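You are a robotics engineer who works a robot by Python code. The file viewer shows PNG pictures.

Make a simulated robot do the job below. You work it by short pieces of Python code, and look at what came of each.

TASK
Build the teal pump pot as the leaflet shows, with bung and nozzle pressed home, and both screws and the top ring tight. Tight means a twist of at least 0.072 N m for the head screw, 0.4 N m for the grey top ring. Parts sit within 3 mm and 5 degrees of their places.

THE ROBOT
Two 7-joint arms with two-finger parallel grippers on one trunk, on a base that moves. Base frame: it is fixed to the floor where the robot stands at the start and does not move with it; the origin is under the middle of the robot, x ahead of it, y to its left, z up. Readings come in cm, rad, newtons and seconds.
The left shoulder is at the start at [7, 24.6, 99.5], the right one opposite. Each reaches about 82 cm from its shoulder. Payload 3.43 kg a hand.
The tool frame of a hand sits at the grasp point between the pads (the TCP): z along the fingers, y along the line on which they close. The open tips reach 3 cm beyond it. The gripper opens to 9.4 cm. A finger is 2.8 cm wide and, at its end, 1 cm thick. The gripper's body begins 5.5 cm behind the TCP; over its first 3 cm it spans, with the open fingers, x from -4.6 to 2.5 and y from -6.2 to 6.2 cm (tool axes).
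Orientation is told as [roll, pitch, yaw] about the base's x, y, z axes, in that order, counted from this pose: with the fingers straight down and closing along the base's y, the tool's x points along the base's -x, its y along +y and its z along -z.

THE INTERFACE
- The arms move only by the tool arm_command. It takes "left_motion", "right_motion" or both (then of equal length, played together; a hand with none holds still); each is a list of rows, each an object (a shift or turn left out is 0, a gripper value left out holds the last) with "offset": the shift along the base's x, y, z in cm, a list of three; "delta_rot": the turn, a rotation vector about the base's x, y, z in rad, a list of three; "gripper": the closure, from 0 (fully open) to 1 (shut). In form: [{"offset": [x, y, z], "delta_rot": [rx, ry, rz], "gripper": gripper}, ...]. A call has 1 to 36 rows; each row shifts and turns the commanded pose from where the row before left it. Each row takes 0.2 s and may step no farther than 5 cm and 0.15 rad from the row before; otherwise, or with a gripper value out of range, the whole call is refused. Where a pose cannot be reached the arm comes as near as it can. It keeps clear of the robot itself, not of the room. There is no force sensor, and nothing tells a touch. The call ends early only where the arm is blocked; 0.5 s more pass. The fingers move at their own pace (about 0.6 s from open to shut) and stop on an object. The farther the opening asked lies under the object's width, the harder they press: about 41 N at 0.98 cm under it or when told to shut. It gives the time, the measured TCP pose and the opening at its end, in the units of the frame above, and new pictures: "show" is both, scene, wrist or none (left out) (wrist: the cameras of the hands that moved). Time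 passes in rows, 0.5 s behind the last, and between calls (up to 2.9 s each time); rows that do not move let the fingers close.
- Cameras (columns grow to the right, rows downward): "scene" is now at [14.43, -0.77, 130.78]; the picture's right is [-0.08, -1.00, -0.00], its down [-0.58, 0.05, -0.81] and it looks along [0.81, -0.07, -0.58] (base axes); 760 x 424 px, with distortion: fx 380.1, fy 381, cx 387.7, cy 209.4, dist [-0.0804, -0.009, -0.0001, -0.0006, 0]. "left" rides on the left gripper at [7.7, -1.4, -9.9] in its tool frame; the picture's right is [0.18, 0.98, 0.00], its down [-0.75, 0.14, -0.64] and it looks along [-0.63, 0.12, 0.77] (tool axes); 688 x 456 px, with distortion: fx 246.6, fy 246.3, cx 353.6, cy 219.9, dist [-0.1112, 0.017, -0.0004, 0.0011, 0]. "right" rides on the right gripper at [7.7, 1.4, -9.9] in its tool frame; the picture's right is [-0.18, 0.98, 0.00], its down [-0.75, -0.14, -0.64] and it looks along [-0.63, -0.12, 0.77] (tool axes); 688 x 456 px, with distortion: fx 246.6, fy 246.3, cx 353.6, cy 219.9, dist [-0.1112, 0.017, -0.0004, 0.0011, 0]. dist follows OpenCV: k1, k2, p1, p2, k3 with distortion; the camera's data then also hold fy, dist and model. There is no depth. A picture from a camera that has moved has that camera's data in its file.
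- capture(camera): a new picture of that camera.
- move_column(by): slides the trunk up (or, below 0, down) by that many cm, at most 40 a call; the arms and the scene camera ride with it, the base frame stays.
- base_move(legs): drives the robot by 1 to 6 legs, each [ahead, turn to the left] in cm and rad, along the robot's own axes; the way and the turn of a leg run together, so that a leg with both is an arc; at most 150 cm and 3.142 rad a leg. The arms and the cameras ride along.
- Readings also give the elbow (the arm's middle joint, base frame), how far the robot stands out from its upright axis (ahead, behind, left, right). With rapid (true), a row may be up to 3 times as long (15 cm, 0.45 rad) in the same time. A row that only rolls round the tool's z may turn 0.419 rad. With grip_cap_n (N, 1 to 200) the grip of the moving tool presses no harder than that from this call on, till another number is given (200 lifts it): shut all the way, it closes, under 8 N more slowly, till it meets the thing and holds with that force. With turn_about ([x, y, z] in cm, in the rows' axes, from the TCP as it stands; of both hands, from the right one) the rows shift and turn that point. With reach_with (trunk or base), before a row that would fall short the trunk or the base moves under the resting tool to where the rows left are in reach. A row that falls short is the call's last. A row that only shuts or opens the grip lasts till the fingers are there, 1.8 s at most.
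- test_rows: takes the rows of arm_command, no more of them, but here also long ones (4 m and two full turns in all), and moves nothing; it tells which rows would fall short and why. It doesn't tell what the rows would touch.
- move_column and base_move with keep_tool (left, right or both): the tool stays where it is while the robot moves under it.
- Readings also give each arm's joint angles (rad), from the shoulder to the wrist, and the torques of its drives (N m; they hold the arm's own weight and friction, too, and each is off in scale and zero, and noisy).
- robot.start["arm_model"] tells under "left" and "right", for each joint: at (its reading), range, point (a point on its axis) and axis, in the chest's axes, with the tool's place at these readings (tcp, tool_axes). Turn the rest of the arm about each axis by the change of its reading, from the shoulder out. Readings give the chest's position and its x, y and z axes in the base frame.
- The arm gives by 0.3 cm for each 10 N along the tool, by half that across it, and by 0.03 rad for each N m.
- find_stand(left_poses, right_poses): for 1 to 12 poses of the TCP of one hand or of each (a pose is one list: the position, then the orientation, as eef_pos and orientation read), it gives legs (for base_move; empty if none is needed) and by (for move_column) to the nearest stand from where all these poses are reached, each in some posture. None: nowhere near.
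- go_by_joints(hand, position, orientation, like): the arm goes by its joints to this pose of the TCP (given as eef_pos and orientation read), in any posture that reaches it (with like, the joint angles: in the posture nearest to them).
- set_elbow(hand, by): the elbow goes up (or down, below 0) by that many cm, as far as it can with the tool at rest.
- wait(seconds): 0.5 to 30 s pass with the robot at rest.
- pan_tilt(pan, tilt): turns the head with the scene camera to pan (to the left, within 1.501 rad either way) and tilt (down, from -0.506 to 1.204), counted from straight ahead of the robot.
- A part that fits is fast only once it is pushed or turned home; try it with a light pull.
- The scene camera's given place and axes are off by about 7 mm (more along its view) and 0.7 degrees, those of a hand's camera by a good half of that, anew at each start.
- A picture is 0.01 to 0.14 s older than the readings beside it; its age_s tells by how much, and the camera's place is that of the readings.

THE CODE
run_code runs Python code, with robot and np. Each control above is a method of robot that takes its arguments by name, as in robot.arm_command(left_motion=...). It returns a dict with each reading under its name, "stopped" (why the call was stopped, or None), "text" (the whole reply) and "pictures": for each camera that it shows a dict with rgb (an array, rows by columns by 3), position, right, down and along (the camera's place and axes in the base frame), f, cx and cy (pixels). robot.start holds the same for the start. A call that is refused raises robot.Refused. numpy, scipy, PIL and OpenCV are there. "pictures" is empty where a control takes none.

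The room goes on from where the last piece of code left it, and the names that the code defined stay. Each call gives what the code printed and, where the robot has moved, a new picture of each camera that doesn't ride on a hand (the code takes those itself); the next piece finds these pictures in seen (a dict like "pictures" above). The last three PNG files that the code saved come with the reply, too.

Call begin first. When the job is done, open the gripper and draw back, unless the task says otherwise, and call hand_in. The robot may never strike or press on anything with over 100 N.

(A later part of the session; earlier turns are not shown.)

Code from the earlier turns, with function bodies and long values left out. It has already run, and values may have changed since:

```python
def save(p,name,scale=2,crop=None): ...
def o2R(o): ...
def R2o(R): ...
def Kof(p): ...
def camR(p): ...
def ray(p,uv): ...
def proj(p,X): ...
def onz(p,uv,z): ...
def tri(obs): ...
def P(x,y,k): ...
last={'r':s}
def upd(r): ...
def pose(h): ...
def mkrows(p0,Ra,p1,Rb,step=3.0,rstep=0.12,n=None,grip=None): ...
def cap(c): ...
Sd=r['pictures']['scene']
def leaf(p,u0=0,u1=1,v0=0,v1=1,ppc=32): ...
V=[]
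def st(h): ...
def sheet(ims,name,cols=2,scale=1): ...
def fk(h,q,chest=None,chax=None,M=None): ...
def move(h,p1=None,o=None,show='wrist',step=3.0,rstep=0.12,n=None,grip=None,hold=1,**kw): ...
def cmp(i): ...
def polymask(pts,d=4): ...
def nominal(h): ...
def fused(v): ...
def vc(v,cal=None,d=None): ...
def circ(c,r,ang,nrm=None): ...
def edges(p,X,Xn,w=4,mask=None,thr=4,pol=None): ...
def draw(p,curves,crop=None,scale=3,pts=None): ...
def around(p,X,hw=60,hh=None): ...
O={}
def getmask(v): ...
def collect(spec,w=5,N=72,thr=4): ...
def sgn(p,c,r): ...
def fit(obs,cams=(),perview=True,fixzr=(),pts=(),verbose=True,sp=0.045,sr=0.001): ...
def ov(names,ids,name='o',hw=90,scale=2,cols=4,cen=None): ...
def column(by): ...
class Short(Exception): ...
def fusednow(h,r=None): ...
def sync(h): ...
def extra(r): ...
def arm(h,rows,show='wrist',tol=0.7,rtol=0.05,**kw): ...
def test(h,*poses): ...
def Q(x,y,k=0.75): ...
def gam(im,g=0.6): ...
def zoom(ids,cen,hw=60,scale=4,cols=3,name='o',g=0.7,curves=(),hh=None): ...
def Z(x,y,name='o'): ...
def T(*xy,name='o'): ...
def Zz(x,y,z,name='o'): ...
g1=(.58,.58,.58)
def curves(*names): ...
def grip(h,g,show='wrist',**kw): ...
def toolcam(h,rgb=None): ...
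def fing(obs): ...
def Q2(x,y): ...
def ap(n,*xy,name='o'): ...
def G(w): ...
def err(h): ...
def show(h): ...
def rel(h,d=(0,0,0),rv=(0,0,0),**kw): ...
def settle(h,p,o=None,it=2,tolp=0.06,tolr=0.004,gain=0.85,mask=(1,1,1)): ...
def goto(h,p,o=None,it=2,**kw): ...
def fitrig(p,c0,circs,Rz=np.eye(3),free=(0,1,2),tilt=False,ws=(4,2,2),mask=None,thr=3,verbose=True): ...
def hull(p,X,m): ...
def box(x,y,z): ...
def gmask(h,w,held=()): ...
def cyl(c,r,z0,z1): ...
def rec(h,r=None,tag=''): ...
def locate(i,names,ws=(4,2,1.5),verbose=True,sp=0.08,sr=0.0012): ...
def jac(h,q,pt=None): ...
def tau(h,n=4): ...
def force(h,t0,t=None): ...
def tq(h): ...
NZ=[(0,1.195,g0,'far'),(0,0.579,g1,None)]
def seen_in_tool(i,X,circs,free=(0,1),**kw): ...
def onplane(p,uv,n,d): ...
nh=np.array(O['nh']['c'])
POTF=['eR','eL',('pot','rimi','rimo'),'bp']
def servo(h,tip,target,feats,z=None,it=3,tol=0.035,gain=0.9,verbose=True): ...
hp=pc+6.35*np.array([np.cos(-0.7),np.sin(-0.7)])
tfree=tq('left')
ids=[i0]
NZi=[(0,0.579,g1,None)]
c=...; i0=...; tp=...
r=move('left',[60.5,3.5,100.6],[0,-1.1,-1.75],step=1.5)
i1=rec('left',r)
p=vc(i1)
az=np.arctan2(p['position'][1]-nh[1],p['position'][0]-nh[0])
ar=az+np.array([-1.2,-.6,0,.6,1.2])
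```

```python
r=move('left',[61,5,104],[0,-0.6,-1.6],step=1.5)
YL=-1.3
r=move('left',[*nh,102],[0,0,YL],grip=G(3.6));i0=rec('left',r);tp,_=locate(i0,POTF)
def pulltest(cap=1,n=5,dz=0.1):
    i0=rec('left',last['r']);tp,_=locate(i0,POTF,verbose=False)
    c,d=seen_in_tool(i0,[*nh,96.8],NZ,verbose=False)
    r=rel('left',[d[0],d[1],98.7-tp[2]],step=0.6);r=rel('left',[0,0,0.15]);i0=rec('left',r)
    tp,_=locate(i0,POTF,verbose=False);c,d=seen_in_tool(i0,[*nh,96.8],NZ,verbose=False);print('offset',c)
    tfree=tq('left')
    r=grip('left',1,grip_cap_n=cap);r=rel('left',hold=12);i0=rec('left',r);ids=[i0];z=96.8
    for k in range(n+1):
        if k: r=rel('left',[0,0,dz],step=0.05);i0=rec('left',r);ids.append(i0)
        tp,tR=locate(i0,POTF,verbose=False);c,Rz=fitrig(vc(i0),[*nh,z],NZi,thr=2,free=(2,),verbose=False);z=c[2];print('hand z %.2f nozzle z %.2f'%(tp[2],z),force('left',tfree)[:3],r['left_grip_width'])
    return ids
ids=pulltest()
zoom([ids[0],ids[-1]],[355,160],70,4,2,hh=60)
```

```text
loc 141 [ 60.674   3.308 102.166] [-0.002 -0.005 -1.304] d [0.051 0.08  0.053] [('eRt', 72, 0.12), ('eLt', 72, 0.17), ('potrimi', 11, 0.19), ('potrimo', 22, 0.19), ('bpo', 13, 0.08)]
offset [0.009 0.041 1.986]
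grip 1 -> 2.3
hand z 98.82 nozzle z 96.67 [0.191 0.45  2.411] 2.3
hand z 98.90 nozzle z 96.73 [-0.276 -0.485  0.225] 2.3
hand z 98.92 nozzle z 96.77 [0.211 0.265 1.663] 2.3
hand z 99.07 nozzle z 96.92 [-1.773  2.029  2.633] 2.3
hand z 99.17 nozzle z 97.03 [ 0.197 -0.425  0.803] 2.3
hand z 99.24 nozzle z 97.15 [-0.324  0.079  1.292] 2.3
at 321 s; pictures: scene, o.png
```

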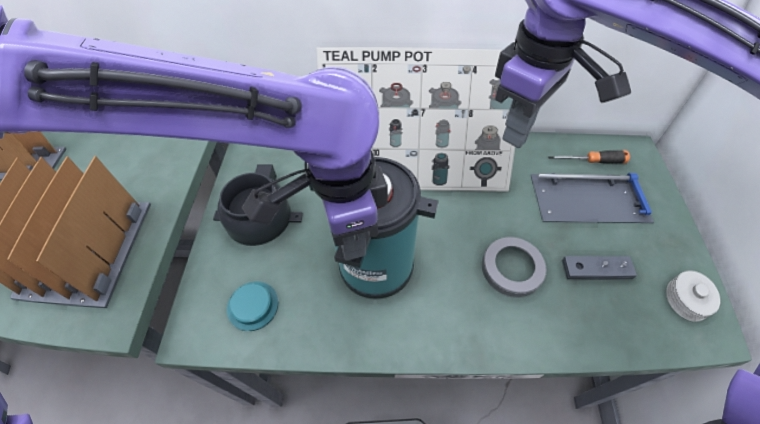

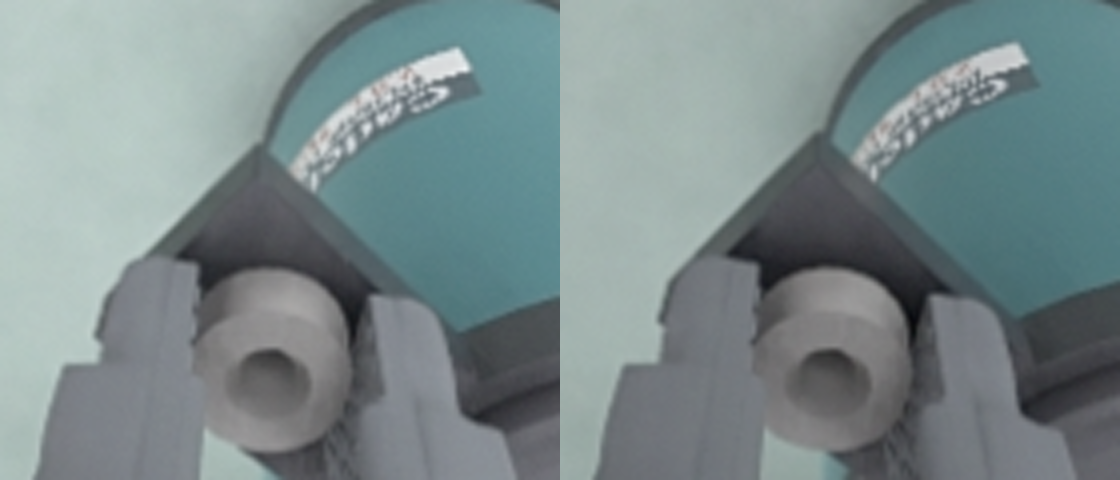

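```python
r=rel('left',[0,0,-0.4],step=0.2);r=grip('left',G(3.8),grip_cap_n=200);r=rel('left',[0,0,2.2],step=1);r=grip('left',1)
def holdpot(Fh=18):
    r=move('right',[*hp,104],[0,0,1.2])
    r=move('right',[hp[0]-0.25,hp[1],99.3],step=1.2);t=tq('right')
    for k in range(8):
        r=rel('right',[0,0,-0.3],tol=2);F=force('right',t)
        if F[2]>Fh:break
    print('R',fusednow('right')[0],err('right')[0],F[:3]);return t
tR0=holdpot()
i0=rec('left',last['r']);tp,_=locate(i0,POTF,verbose=False)
r=rel('left',[nh[0]-tp[0],nh[1]-tp[1],100.0-tp[2]],step=0.4);tL0=tq('left');rid=[rec('right')]
for k in range(14):
    r=rel('left',[0,0,-0.15 if k<6 else -0.25],tol=2.7);F=force('left',tL0);i0=rec('left',r);tp,_=locate(i0,POTF,verbose=False);print('L',tp,err('left')[0],F[:3])
    if F[2]>39 or err('left')[0][2]>2.0:break
rid.append(rec('right'))
r=rel('left',hold=5,tol=2.7)
r=rel('left',[0,0,3.0],step=0.4,tol=2);rid.append(rec('right'));r=grip('left',G(3.6))
ids=pulltest()
zoom([ids[0],ids[-1]],[355,160],70,4,2,hh=60)
zoom(rid,[*nh,96.5],45,5,3,'o2')
```

```text
grip 0.5957446808510638 -> 3.78
grip 1 -> 0.0
R [74.969 -4.231 99.12 ] [ 0.222 -0.096  1.32 ] [ 1.656 -1.373 20.062]
L [61.031  2.986 99.826] [-0.195 -0.002  0.167] [ 0.632 -0.476  0.402]
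L [61.091  3.072 99.637] [-0.184  0.073  0.231] [ 3.615 -3.101 -1.222]
L [61.098  3.054 99.639] [-0.168  0.047  0.425] [ 5.004 -1.762  4.421]
L [61.091  3.043 99.657] [-0.152  0.1    0.542] [1.92  0.797 7.77 ]
L [61.092  3.054 99.658] [-0.173  0.091  0.681] [2.5   0.214 9.633]
L [61.091  3.051 99.654] [-0.128  0.101  0.845] [ 1.947  1.194 14.765]
L [61.09   3.045 99.65 ] [-0.112  0.09   1.115] [ 2.409  1.834 19.651]
L [61.085  3.051 99.664] [-0.193  0.144  1.319] [ 0.321  2.16  26.611]
L [61.093  3.051 99.651] [-0.198  0.17   1.557] [ 4.412  0.262 29.999]
L [61.087  3.057 99.653] [-0.218  0.081  1.836] [ 3.27   2.029 38.529]
L [61.095  3.047 99.637] [-0.206  0.074  2.103] [ 0.909  3.357 43.797]
grip 0.6170212765957447 -> 3.59
offset [-0.009 -0.036  2.047]
grip 1 -> 2.27
hand z 98.76 nozzle z 96.78 [ 0.989 -0.679 -0.804] 2.28
hand z 98.76 nozzle z 96.77 [ 0.976 -1.115 -3.417] 2.28
hand z 98.86 nozzle z 96.74 [ 0.325 -1.018 -2.878] 2.28
hand z 98.91 nozzle z 96.76 [ 1.047 -1.245 -6.297] 2.3
hand z 99.03 nozzle z 96.77 [ 0.51  -1.403 -6.717] 2.3
hand z 99.15 nozzle z 96.74 [ 0.505 -0.862 -5.423] 2.25
at 353 s; pictures: scene, o.png, o2.png
```

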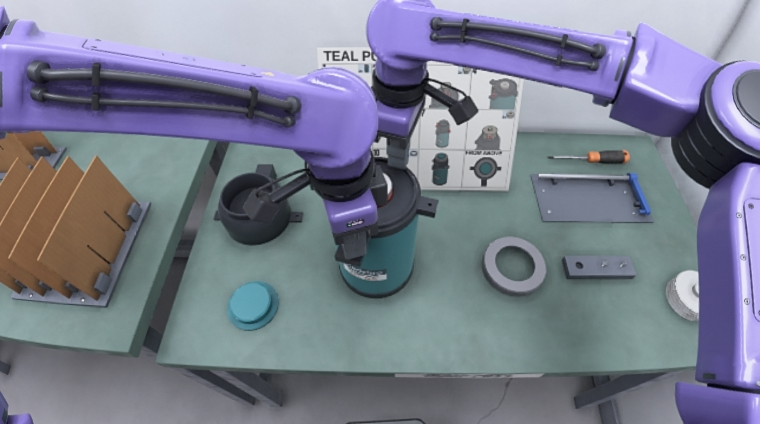

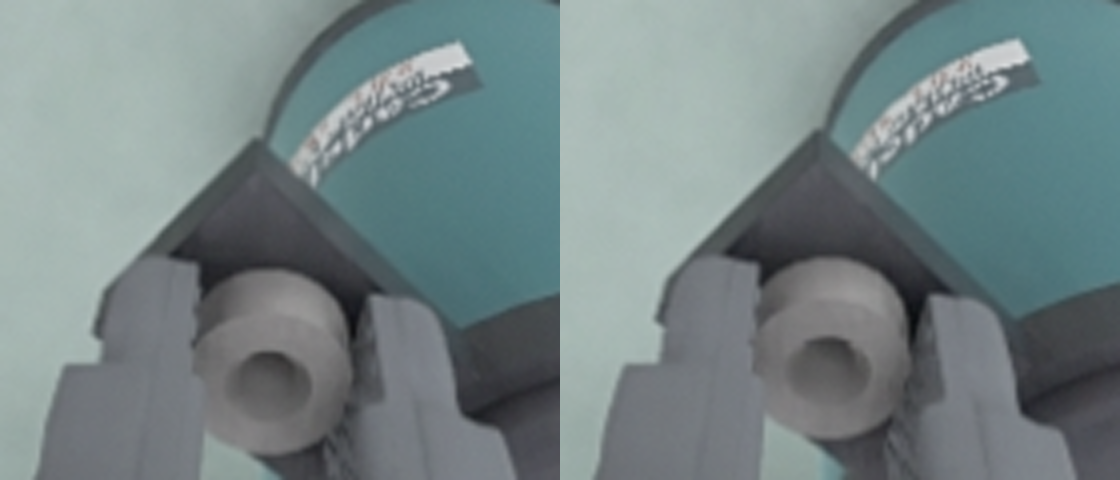

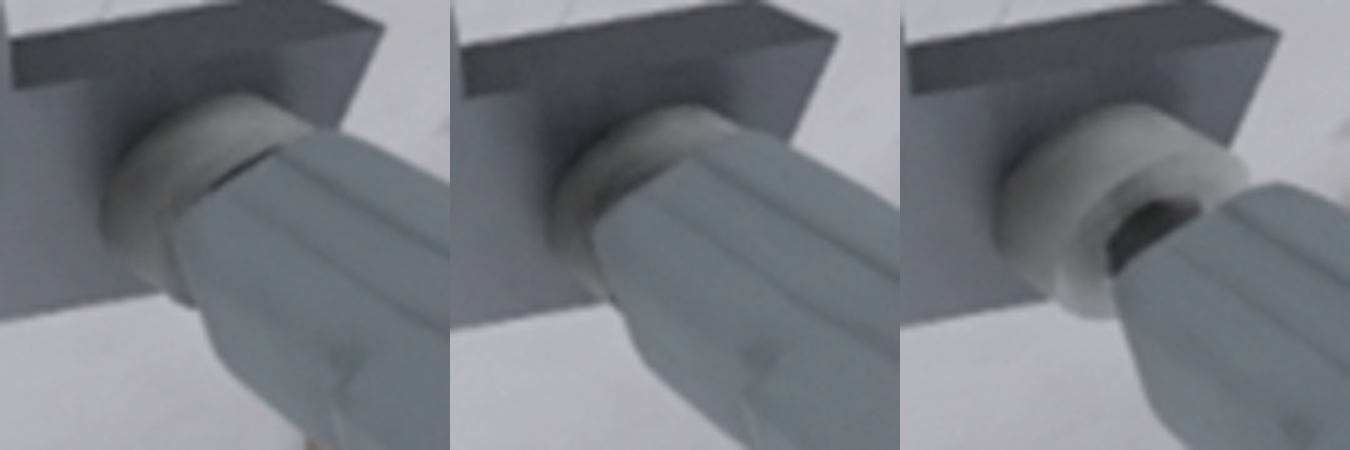

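```python
r=grip('left',G(4.0),grip_cap_n=200);r=rel('left',[0,0,5],step=1.5)
r=rel('right',[0,0,4],step=0.6,tol=2)
r=move('left',[63,22,106],[0,0,-0.6],grip=0)
r=move('right',[70,-8,106],[0,0,0.9],grip=0,grip_cap_n=200);i0=rec('right',r);locate(i0,POTF+['nz'][:0],sp=0.3)
r=move('right',[70,-30,104],[0,0,0.3])
zoom([39,40,41,42],[84,-60,74.5],90,3.5,2,'o')
print('arm end top outer');A=T((83,112),(715,903))
print('arm end top inner');B=T((113,105),(728,879))
print('spigot tip');S_=T((204,103),(716,33),(763,838))
print('hub/tube');H_=T((408,434),(1097,442),(362,1090),(1086,992))
print('hub top outer');T((283,1097),(1017,462),(339,436),(1029,1027))
zoom([39,40,41,37],[88.5,-39,74.5],50,4,2,'o2',hh=40)
zoom([39,40,41,42],[96,-53,73.5],120,2.8,2,'o3',hh=80)
```

```text
grip 0.574468085106383 -> 3.97
loc 173 [ 70.326  -8.028 106.236] [-0.    -0.003  0.892] d [ 0.02   0.016 -0.002] [('eRt', 68, 0.53), ('eLt', 42, 0.16), ('potrimi', 19, 0.41), ('potrimo', 30, 0.27), ('bpo', 20, 0.31), ('bpi', 60, 0.14)]
arm end top outer
[ 77.923 -60.549  75.152] [1.2 0.8]
arm end top inner
[ 78.051 -59.928  74.92 ] [2.3 1.4]
spigot tip
[ 78.652 -58.345  74.661] [0.9 1.1 0.2]
hub/tube
[ 88.193 -60.265  74.327] [2.3 0.2 0.8 1.5]
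hub top outer
[ 87.224 -61.788  74.927] [0.5 0.4 1.2 1.6]
at 364 s; pictures: scene, o.png, o2.png, o3.png
```

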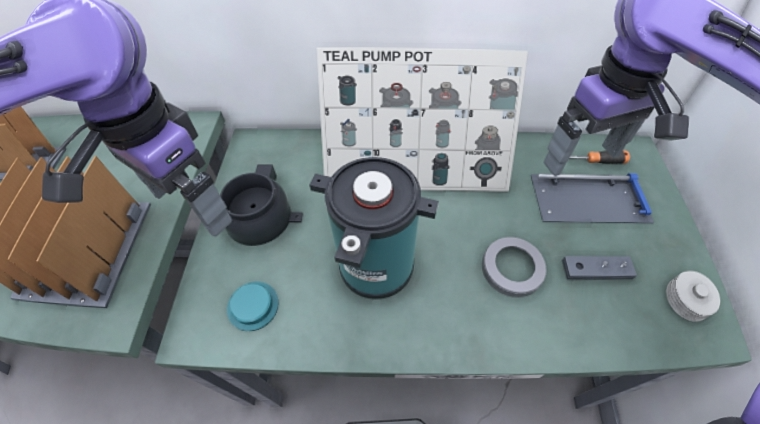

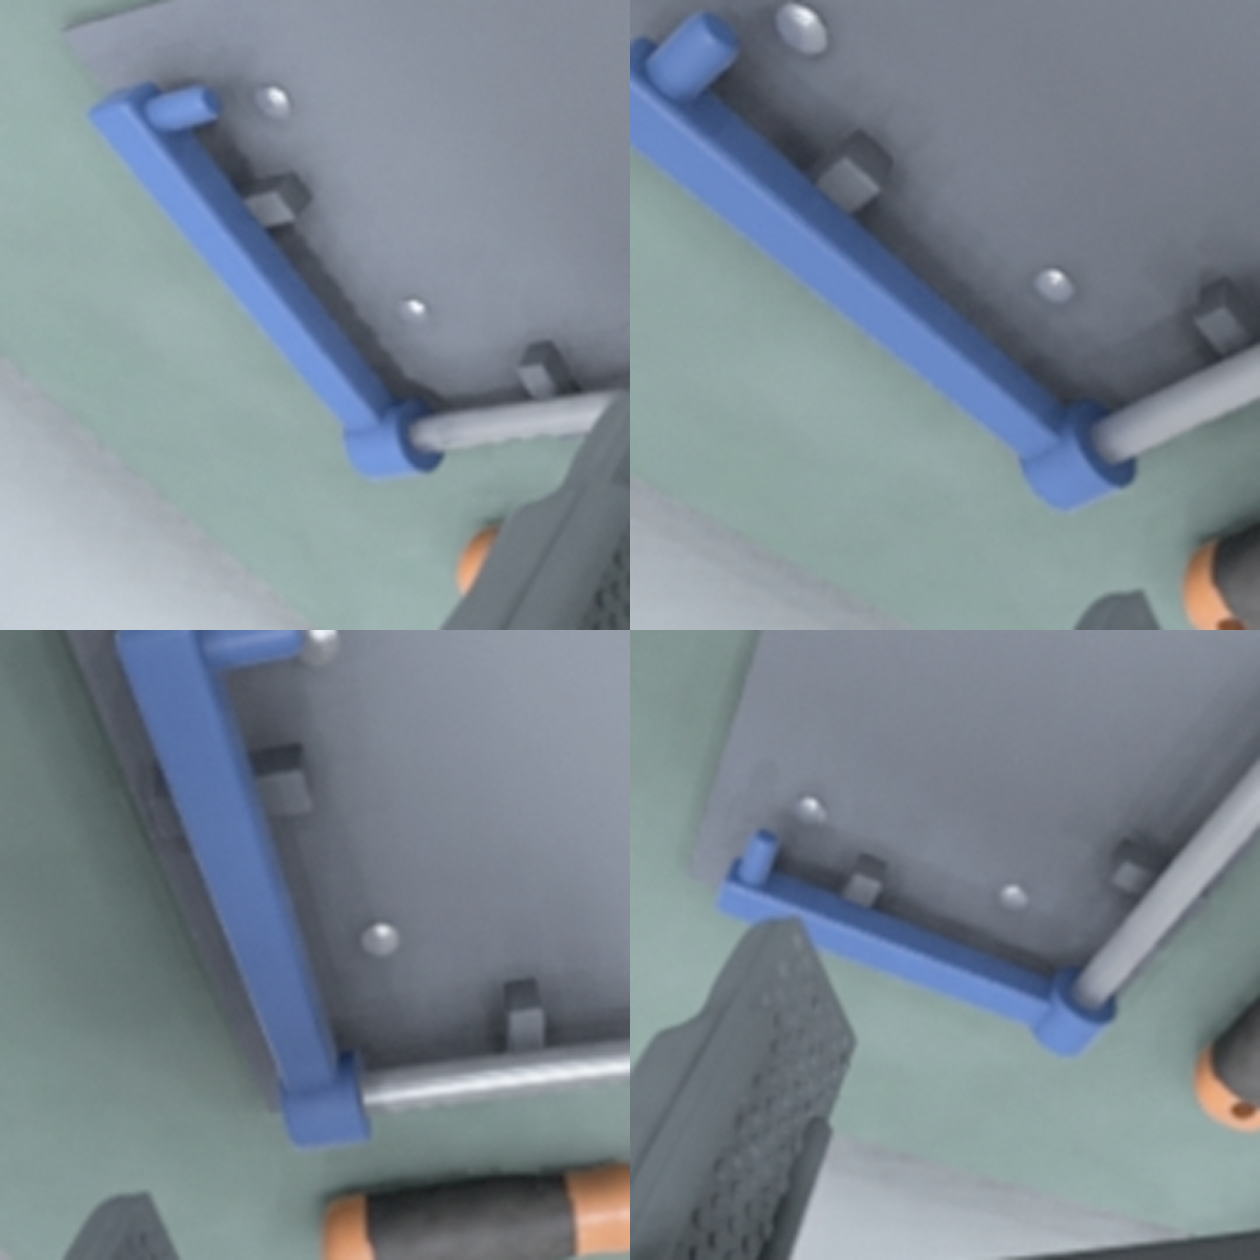

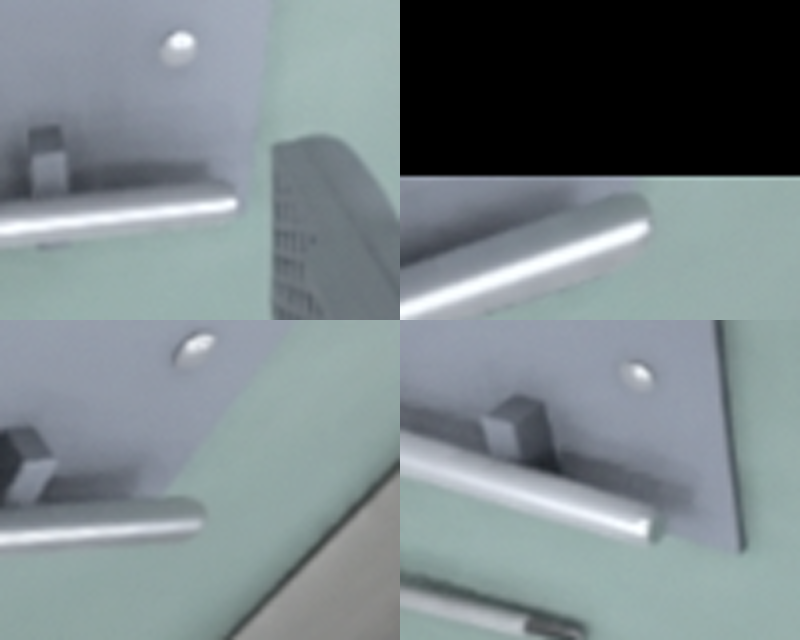

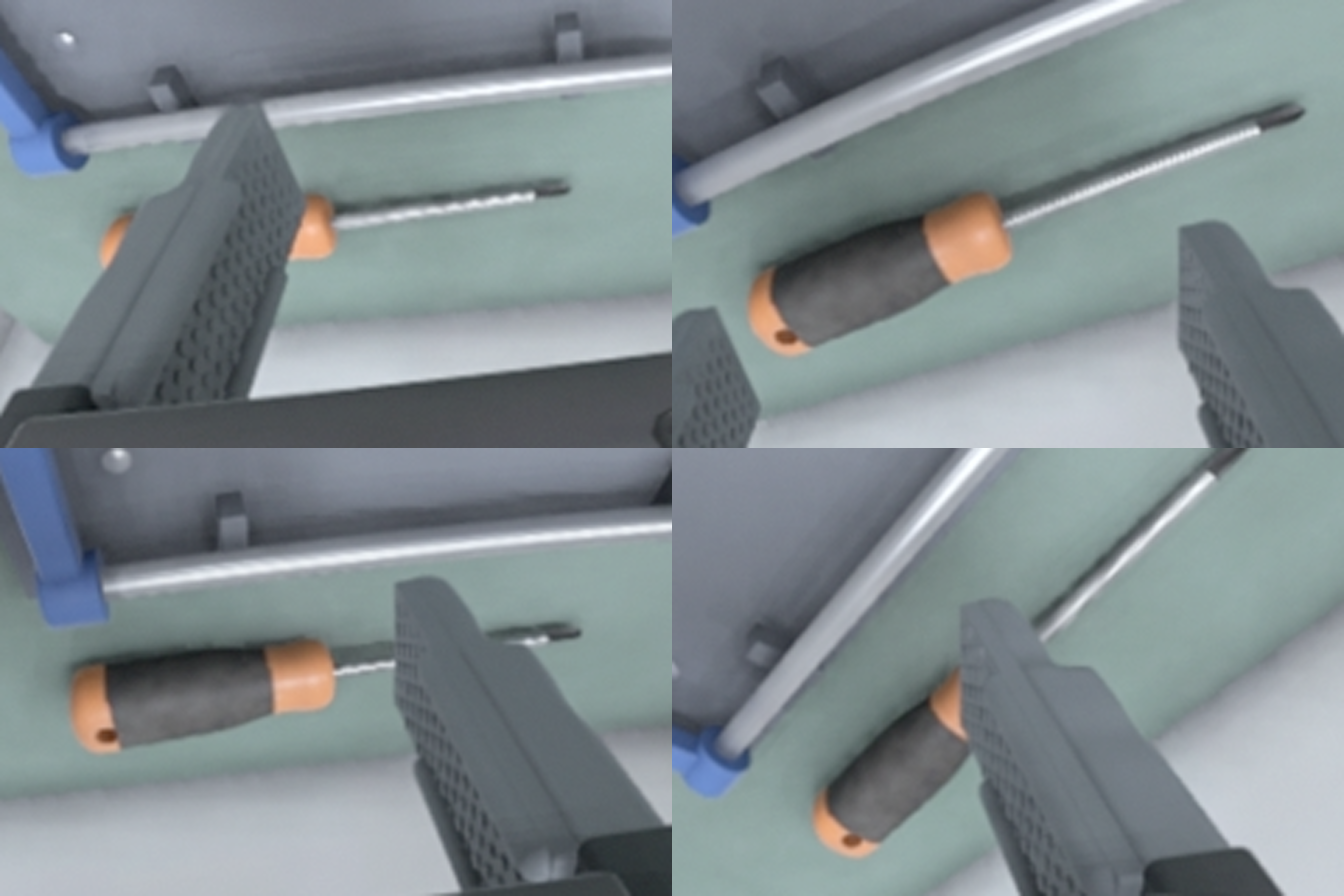

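```python
print('arm end top outer');A=T((90,112),(718,903))
print('arm end top inner');B=T((120,105),(731,879))
print('spigot tip');S_=T((211,103),(720,33),(766,838))
print('hub/tube');H_=T((415,434),(1100,442),(362,1090),(1089,992))
print('arm/hub top outer');T((287,1094),(1028,454),(352,428),(1037,1020))
print('tube tip');TT=T((239,200),(648,210),(205,518),(655,529),name='o2')
print('sd tip');SDT=T((570,187),(1305,110),(580,632),name='o3')
print('sd shaft/handle');SDH=T((335,223),(1005,222),(334,671),name='o3')
print('sd black start');T((535,192),(1257,124),(548,634),(1210,470),name='o3')
print('sd end');SDE=T((101,250),(755,322),(71,710),(822,846),name='o3')
print('sd hole');T((786,338),(106,737),(851,841),name='o3')
print(np.linalg.norm(TT-H_),(TT-H_)/np.linalg.norm(TT-H_))
```

```text
arm end top outer
[ 77.989 -60.617  75.   ] [0.6 0.4]
arm end top inner
[ 78.118 -60.002  74.754] [1.7 1.1]
spigot tip
[ 78.711 -58.388  74.52 ] [0.1 0.5 0.2]
hub/tube
[ 88.35  -60.311  74.17 ] [1.5 0.3 0.8 1.2]
arm/hub top outer
[ 87.481 -61.807  74.481] [1.5 0.3 0.6 1.3]
tube tip
[ 89.713 -38.164  74.356] [0.9 1.3 0.2 0.1]
sd tip
[ 96.776 -43.079  72.601] [0.5 1.1 0.3]
sd shaft/handle
[ 95.961 -53.149  73.317] [0.3 0.1 0.3]
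sd black start
[ 96.48  -44.547  72.76 ] [0.5 0.4 0.7 0.2]
sd end
[ 94.503 -63.266  74.404] [1.4 1.9 1.8 2.9]
sd hole
[ 95.113 -62.028  75.233] [0.5 0.2 0.4]
22.19003780069238 [0.061 0.998 0.008]
at 364 s; pictures: none, as the robot has not moved
```

```python
r=move('right',[62,-36,100],[0,0.3,1.3])
r=move('right',[58,-36,92],[0,0.35,1.9]);i0=rec('right',r);st('right')
p=vc(i0)
cur=[np.array([[x,0,z] for z in np.arange(40,112,2.)]) for x in (32,37,42,47)]+[np.array([[x,y,72.15] for x,y in zip(np.linspace(53.0,44.3,40),np.linspace(40.5,-71,40))])]
sheet([draw(p,cur,None,2)],'o',1)
```

```text
right [58.3, -36.02, 92.35] [-0.008, 0.35, 1.891] w 9.4 q [2.173, 1.567, 0.916, 2.438, -1.189, -2.115, -0.309] t 367.9 [("right joints allow a turn about the tool's z of", [3.316, -2.618])]
at 368 s; pictures: scene, o.png
```

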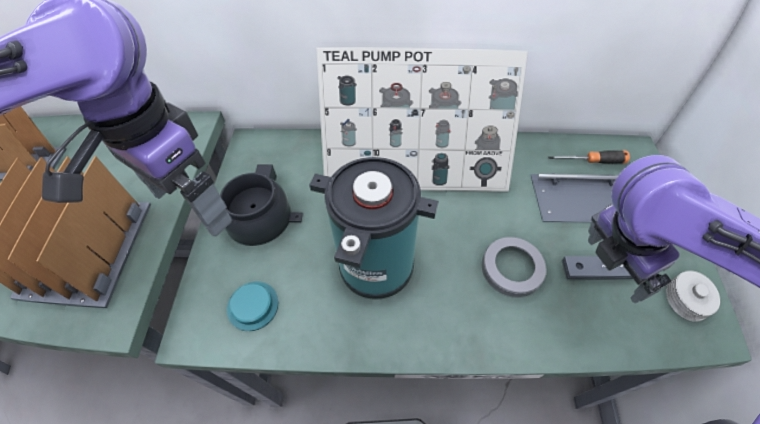

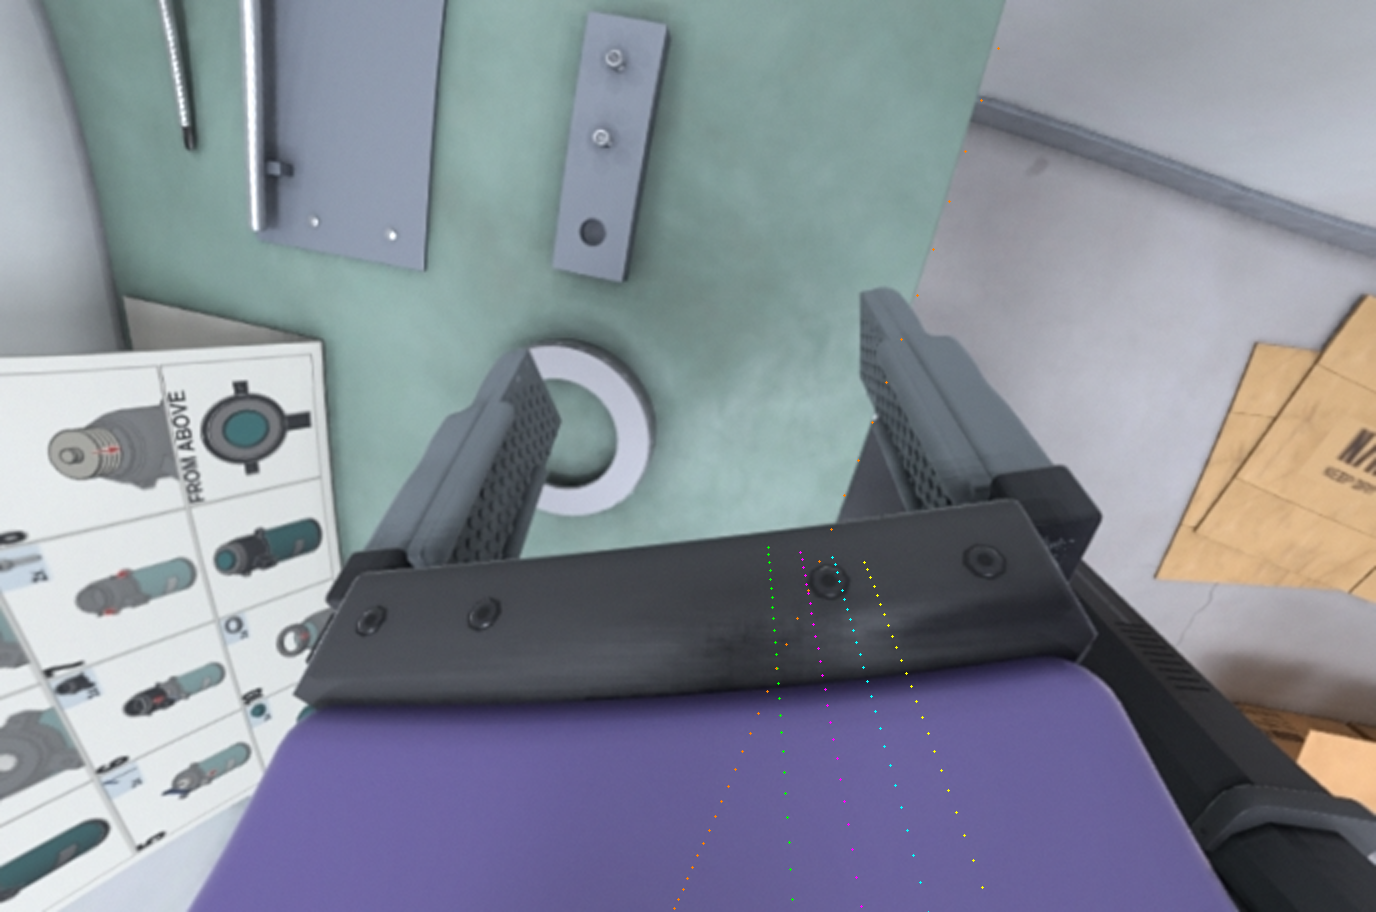

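```python
cur=[np.array([[x,0,z] for z in np.arange(20,112,2.)]) for x in (22,27,32,37)]+[np.array([[x,0,72] for x in np.arange(10,50,1.)])]
ims=[]
for i in (22,19,55,140):
    p=dict(vc(i));p['rgb']=gam(p['rgb'],0.5);ims.append(draw(p,cur,None,1))
sheet(ims,'o',2,1.1)
```

```text
at 368 s; pictures: o.png
```

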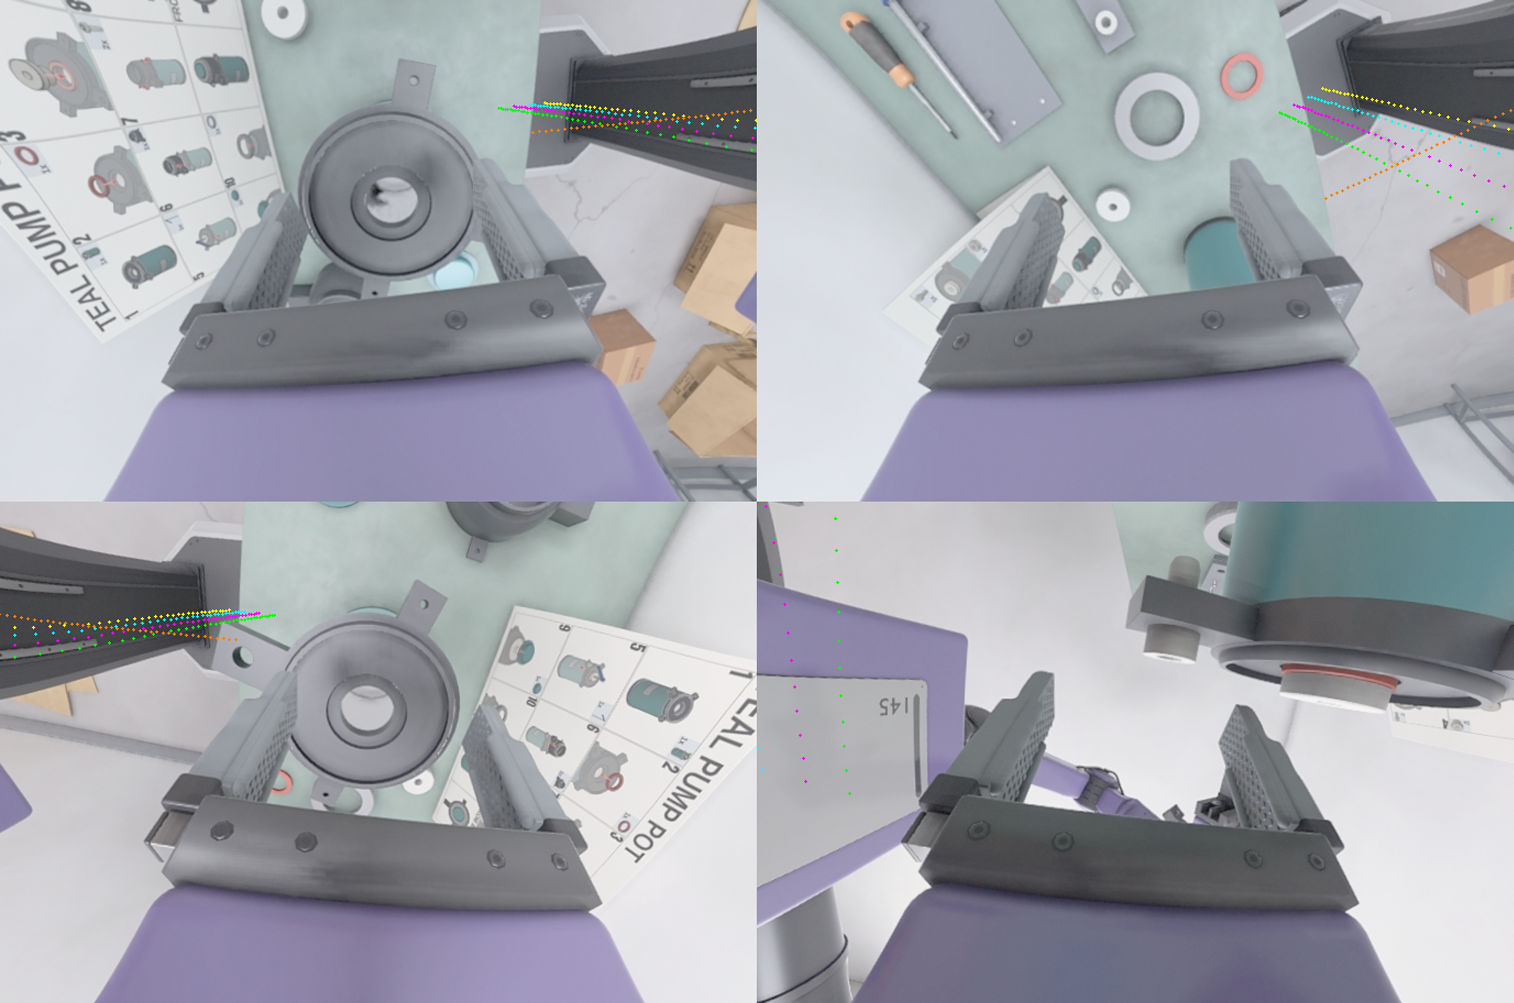

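```python
print('chest front',[onz(Sd,(385,320),z) for z in (104,108,112)])
def base(legs,**kw):
    r=upd(robot.base_move(legs=legs,**kw));sync('left');sync('right');print('base',r['stopped'],r['robot x, y, heading'],r['chest position'],r['chest axes'][0],extra(r));return r
r=move('right',[62,-42,92],[0,0,1.51])
r=base([[12,0]])
td=(TT-H_);td[2]=0;td/=np.linalg.norm(td)
gp=np.array([TT[0],TT[1],74.3])-td*11
al=0.26;og=[0,-al,np.arctan2(td[1],td[0])];Rg=o2R(og);print(gp,og,Rg[:,2])
pg=gp-Rg[:,2]*1.75
test('right',(pg+[0,0,10],Rg),(pg,Rg),(pg+[0,0,15],Rg))
r=move('right',pg+[0,0,8],Rg,grip=G(4.5));i0=rec('right',r);show('right');st('right');print(r['right_elbow'])
line=np.array([gp+td*k for k in np.arange(-11,11.1,1)])
sheet([draw(vc(i0),[line],(144,0,544,290),3)],'o',1)
```

```text
chest front [array([ 12.891,   0.163, 104.   ]), array([ 12.538,   0.136, 108.   ]), array([ 12.185,   0.108, 112.   ])]
base None [34.08, -0.11, 0.005] [33.92, 0.03, 111.54] [1.0, 0.0009, 0.0024] []
[ 89.037 -49.143  74.3  ] [0, -0.26, np.float64(1.5093357349548469)] [ 0.016  0.257 -0.966]
5 every row is in reach
right at [ 89.26  -49.691  84.056] [ 0.001 -0.258  1.506] err [ 0.251 -0.099  0.065] [-0.002  0.001 -0.003] w 4.52 t 373.2
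right [89.2, -49.71, 84.05] [0.001, -0.259, 1.507] w 4.52 q [1.782, 1.047, 0.897, 1.042, -0.518, -1.466, -1.281] t 373.2 [("right joints allow a turn about the tool's z of", [4.887, -1.745])]
[57.83, -48.49, 113.47]
at 373 s; pictures: scene, o.png
```

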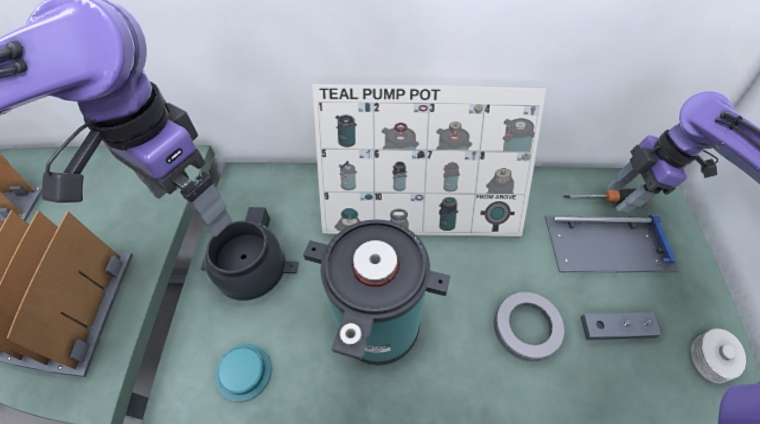

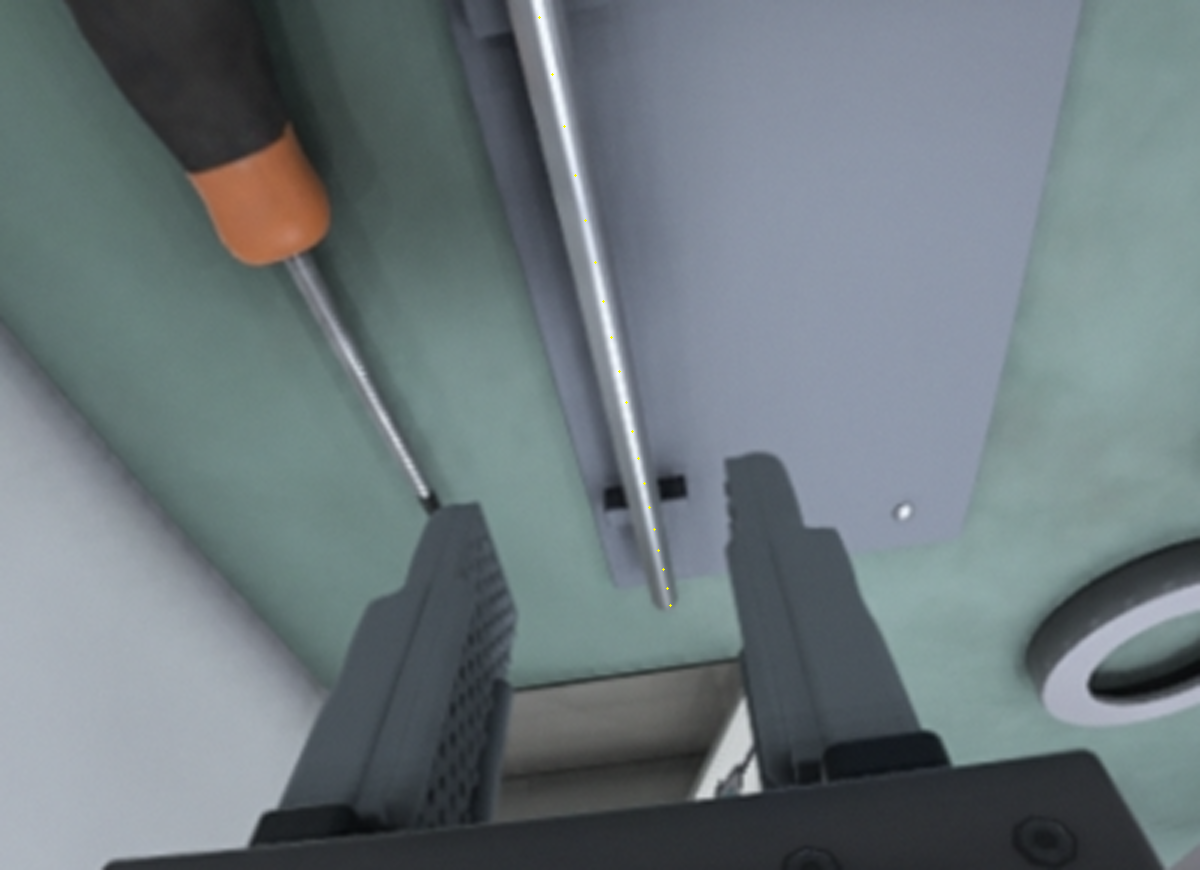

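```python
pg=gp-Rg[:,2]*1.85+[-0.12,0.05,-0.05]
r=move('right',pg+[0,0,2],step=2);r=move('right',pg,step=0.7);i0=rec('right',r);show('right')
r=grip('right',1,grip_cap_n=200);r=rel('right',hold=4);i1=rec('right',r);show('right')
r=rel('right',[0,0,1],step=0.3);r=rel('right',[0,0,9],step=2);i2=rec('right',r);show('right')
sheet([i0,i1,i2],'r',2)
```

```text
right at [ 89.089 -49.644  75.963] [ 0.003 -0.26   1.506] err [ 0.201 -0.077 -0.075] [ 0.     0.003 -0.002] w 4.52 t 375.1
grip 1 -> 0.88
right at [ 89.095 -49.664  75.96 ] [ 0.001 -0.259  1.506] err [ 0.207 -0.096 -0.078] [-0.001  0.001 -0.003] w 0.88 t 377.0
right at [ 89.057 -49.739  85.995] [ 0.003 -0.261  1.506] err [ 0.169 -0.171 -0.043] [ 0.001  0.003 -0.002] w 0.88 t 380.0
at 380 s; pictures: scene, r.png
```

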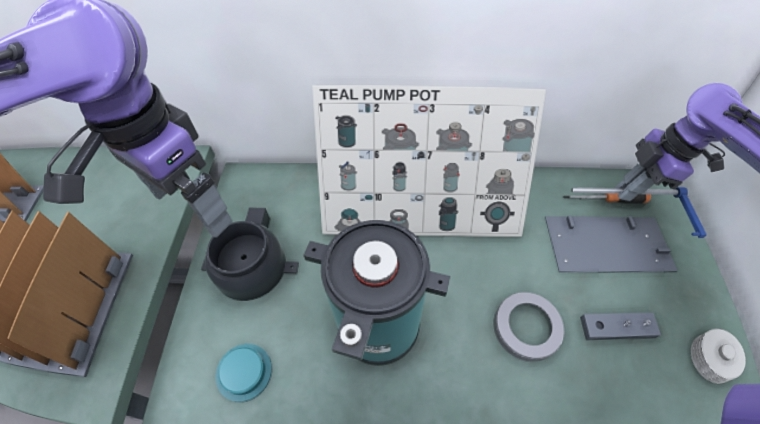

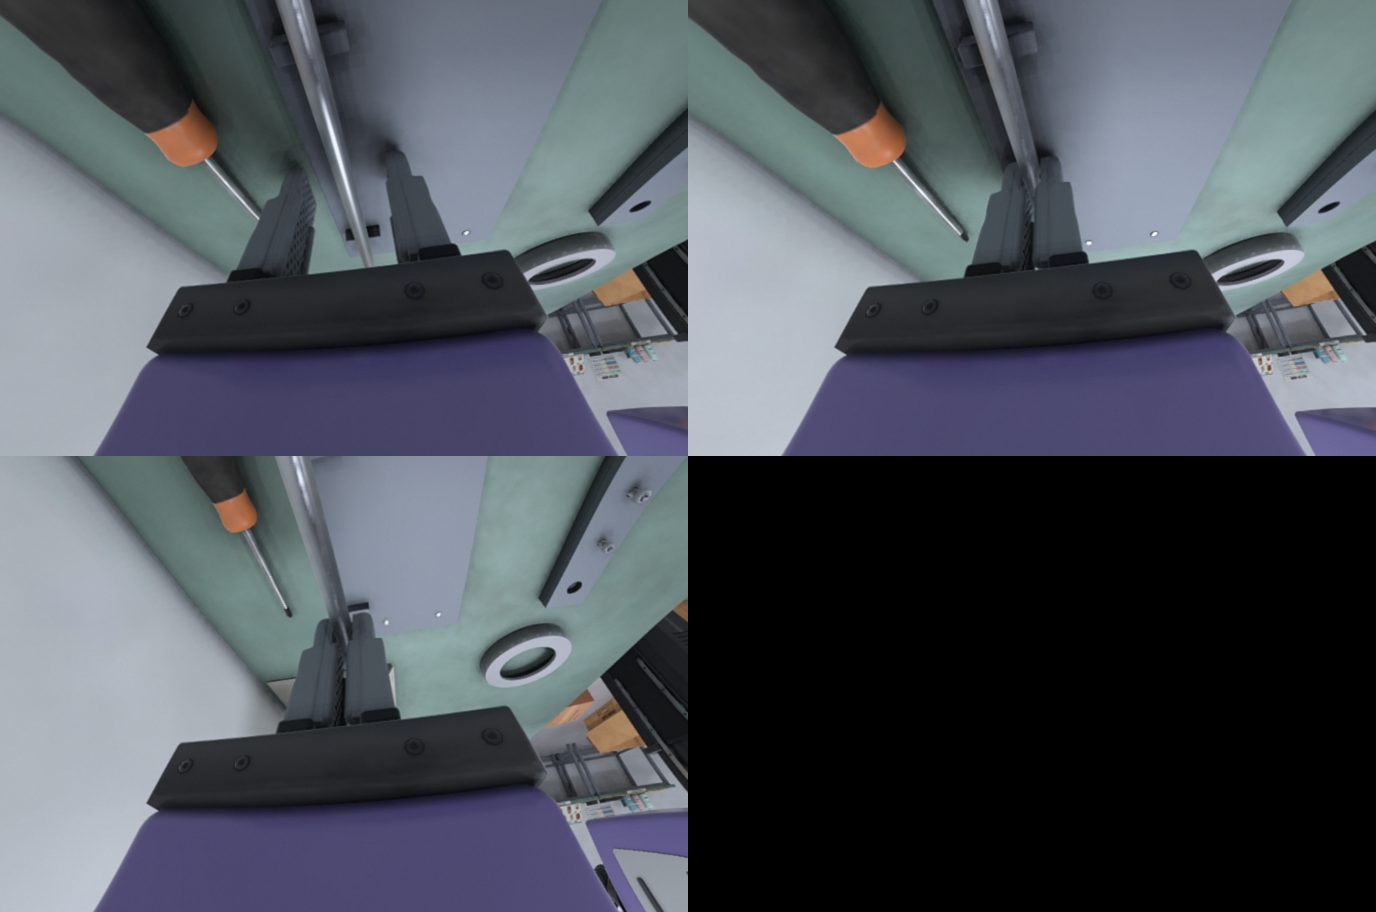

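```python
p1=vc(i1);tubetip=p1['tR'].T@(np.array([TT[0]+.12,TT[1],74.3])-p1['tp']);tubehub=p1['tR'].T@(np.array([H_[0]+.12,H_[1],74.3])-p1['tp']);print(tubetip,tubehub)
tubetip[1]=0;tubehub[1]=0
path=[([76,-40,106],[0,-0.1,1.2]),([74,-33,112],[0,0,0]),([72,-28,114],[0,0.1,-1.4]),([71,-15,115],[0,1.31,-1.5]),([70,-2,114],[0,1.31,-1.5]),([70,-2,104],[0,1.31,-1.5])]
test('right',*path)
test('left',([72,12,118],[0,0,-1.5]),([70,0,124],[0,0,-3.07]),([70,0,118],[0,0,-3.07]),([70,0,110],[0,0,-1.7]),([70,0,100],[0,0,-0.33]))
```

```text
[-10.713  -0.002   4.558] [10.735 -0.064 -1.129]
18 every row is in reach
16 every row is in reach
at 380 s; pictures: scene
```

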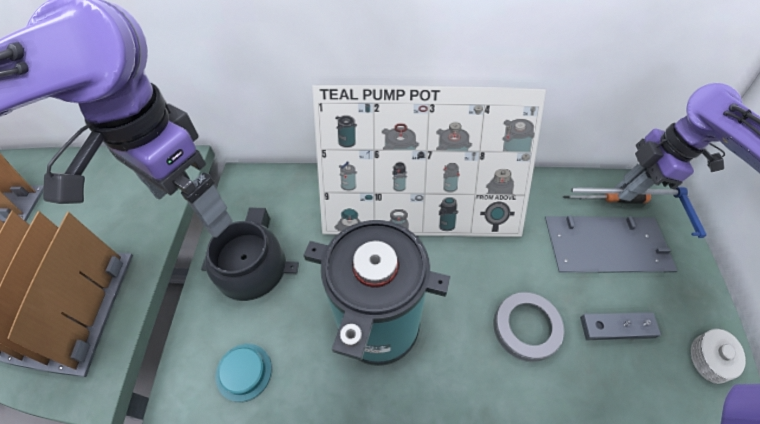

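```python
for p,o in path[:4]:
    r=move('right',p,o);st('right')
print(r['right_elbow'])
r=upd(robot.pan_tilt(pan=-0.1,tilt=0.85))
```

```text
right [76.26, -40.21, 106.01] [0.0, -0.103, 1.202] w 0.88 q [2.543, 1.48, 0.935, 1.927, -0.513, -2.229, 0.059] t 382.5 [("right joints allow a turn about the tool's z of", [2.967, -2.967])]
right [74.16, -33.09, 112.11] [0.004, 0.001, 0.003] w 0.88 q [2.74, 1.237, 0.859, 1.983, -0.26, -2.297, 1.515] t 385.4 [("right joints allow a turn about the tool's z of", [1.571, -5.061])]
right [72.12, -28.09, 114.06] [-0.002, 0.103, -1.395] w 0.88 q [2.857, 1.148, 0.798, 2.021, -0.145, -2.154, 2.908] t 388.2 [("right joints allow a turn about the tool's z of", [0.175, -6.283])]
right [71.31, -15.09, 115.02] [0.01, 1.308, -1.492] w 0.88 q [2.58, 1.464, 0.803, 2.21, 0.12, -1.164, 2.236] t 390.8 [("right joints allow a turn about the tool's z of", [0.698, -5.236])]
[45.74, -53.3, 114.72]
at 392 s; pictures: scene
```

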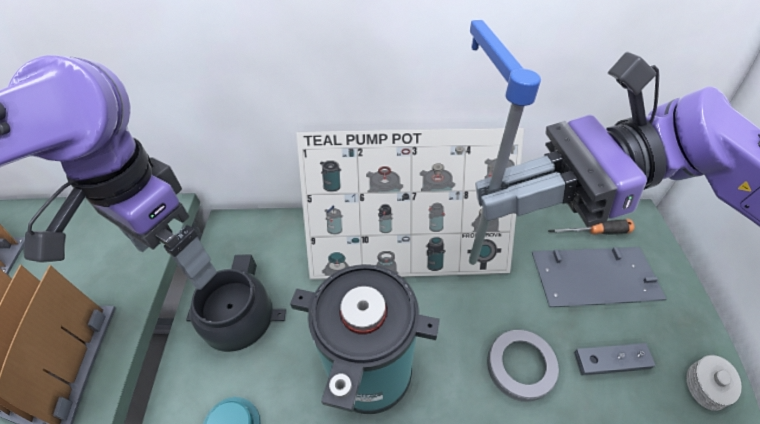

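```python
Rv=o2R([0,1.31,-1.5]);print(Rv@(tubetip-tubehub)/22.2)
bp=np.array(O['bp']['c'])
r=move('right',np.array([*bp,103])-Rv@tubetip,Rv)
r=move('right',np.array([*bp,98.8])-Rv@tubetip,Rv,step=1.5);show('right');iR=rec('right',r)
r=move('left',[71,16,106],[0,-0.5,-1.0])
r=move('left',[67,7.5,103.5],[0,-0.6,-0.95]);i0=rec('left',r);locate(i0,POTF,sp=0.2)
r=move('left',[73,10,104],[0,-0.6,-1.7])
r=move('left',[74.5,7,103.5],[0,-0.6,-2.3]);i1=rec('left',r);locate(i1,POTF,sp=0.2)
zoom([i0,i1],[*bp,100],70,5,2,hh=80,curves=curves('bp')+[np.array([[*bp,z] for z in np.arange(97.2,106,.5)])])
```

```text
[ 0.    -0.002 -1.   ]
right at [ 70.524  -1.747 110.556] [ 0.012  1.309 -1.49 ] err [ 0.248 -0.075  0.23 ] [-0.    -0.003 -0.001] w 0.88 t 394.7
TEXT ['left hand out of reach, approached as far as the arm can: row 2 (row 2: joint 4 at its end (1 is at the shoulder); short by 0.7 cm and 0.017 rad)']
STOPPED/short None [2.555 4.758 1.45 ] [ 0.053  0.036 -0.028]
left [69.57, 12.34, 104.96] [0.001, -0.536, -0.977] w 9.39 q [2.634, 1.166, 0.913, 2.512, -0.895, -1.136, 0.565] t 397.3 [("left joints allow a turn about the tool's z of", [3.665, -2.618])]
Traceback (most recent call last):
  File "code63", line 7, in <module>
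    r=move('left',[67,7.5,103.5],[0,-0.6,-0.95]);i0=rec('left',r);locate(i0,POTF,sp=0.2)
  File "code11", line 25, in move
    r=arm(h,rows,show,**kw)
  File "code16", line 29, in arm
    print('STOPPED/short',out['stopped'],pm-p,Rot.from_matrix(Rm@R.T).as_rotvec());sync(h);st(h);raise Short()
                                                                                                 ^^^^^^^^^^^^^
Short
at 397 s; pictures: scene
```

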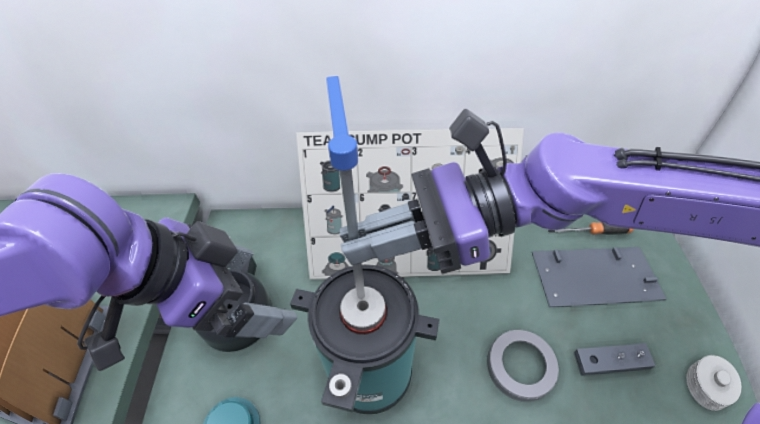

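```python
r=move('left',[71,10,104.5],[0,-0.5,-1.4])
r=move('left',[70,7.5,103.5],[0,-0.55,-1.45]);i0=rec('left',r);locate(i0,POTF,sp=0.2)
r=move('left',[73,10,104],[0,-0.55,-1.9])
r=move('left',[75.5,6.5,103.5],[0,-0.55,-2.5]);i1=rec('left',r);locate(i1,POTF,sp=0.2)
zoom([i0,i1],[*bp,100],70,5,2,hh=80,curves=curves('bp')+[np.array([[*bp,z] for z in np.arange(97.2,106,.5)])])
```

```text
loc 180 [ 70.028   7.513 103.371] [-0.005 -0.554 -1.448] d [ 0.055 -0.042 -0.048] [('eRt', 72, 0.29), ('eLt', 72, 0.11), ('potrimi', 30, 0.48), ('potrimo', 29, 0.17), ('bpo', 36, 0.47), ('bpi', 72, 0.2)]
loc 181 [ 75.647   6.508 103.366] [-0.009 -0.552 -2.495] d [ 0.075 -0.023 -0.078] [('eRt', 60, 0.71), ('eLt', 72, 0.33), ('potrimi', 31, 0.92), ('potrimo', 29, 0.35), ('bpo', 36, 0.37), ('bpi', 72, 0.16)]
at 403 s; pictures: scene, o.png
```

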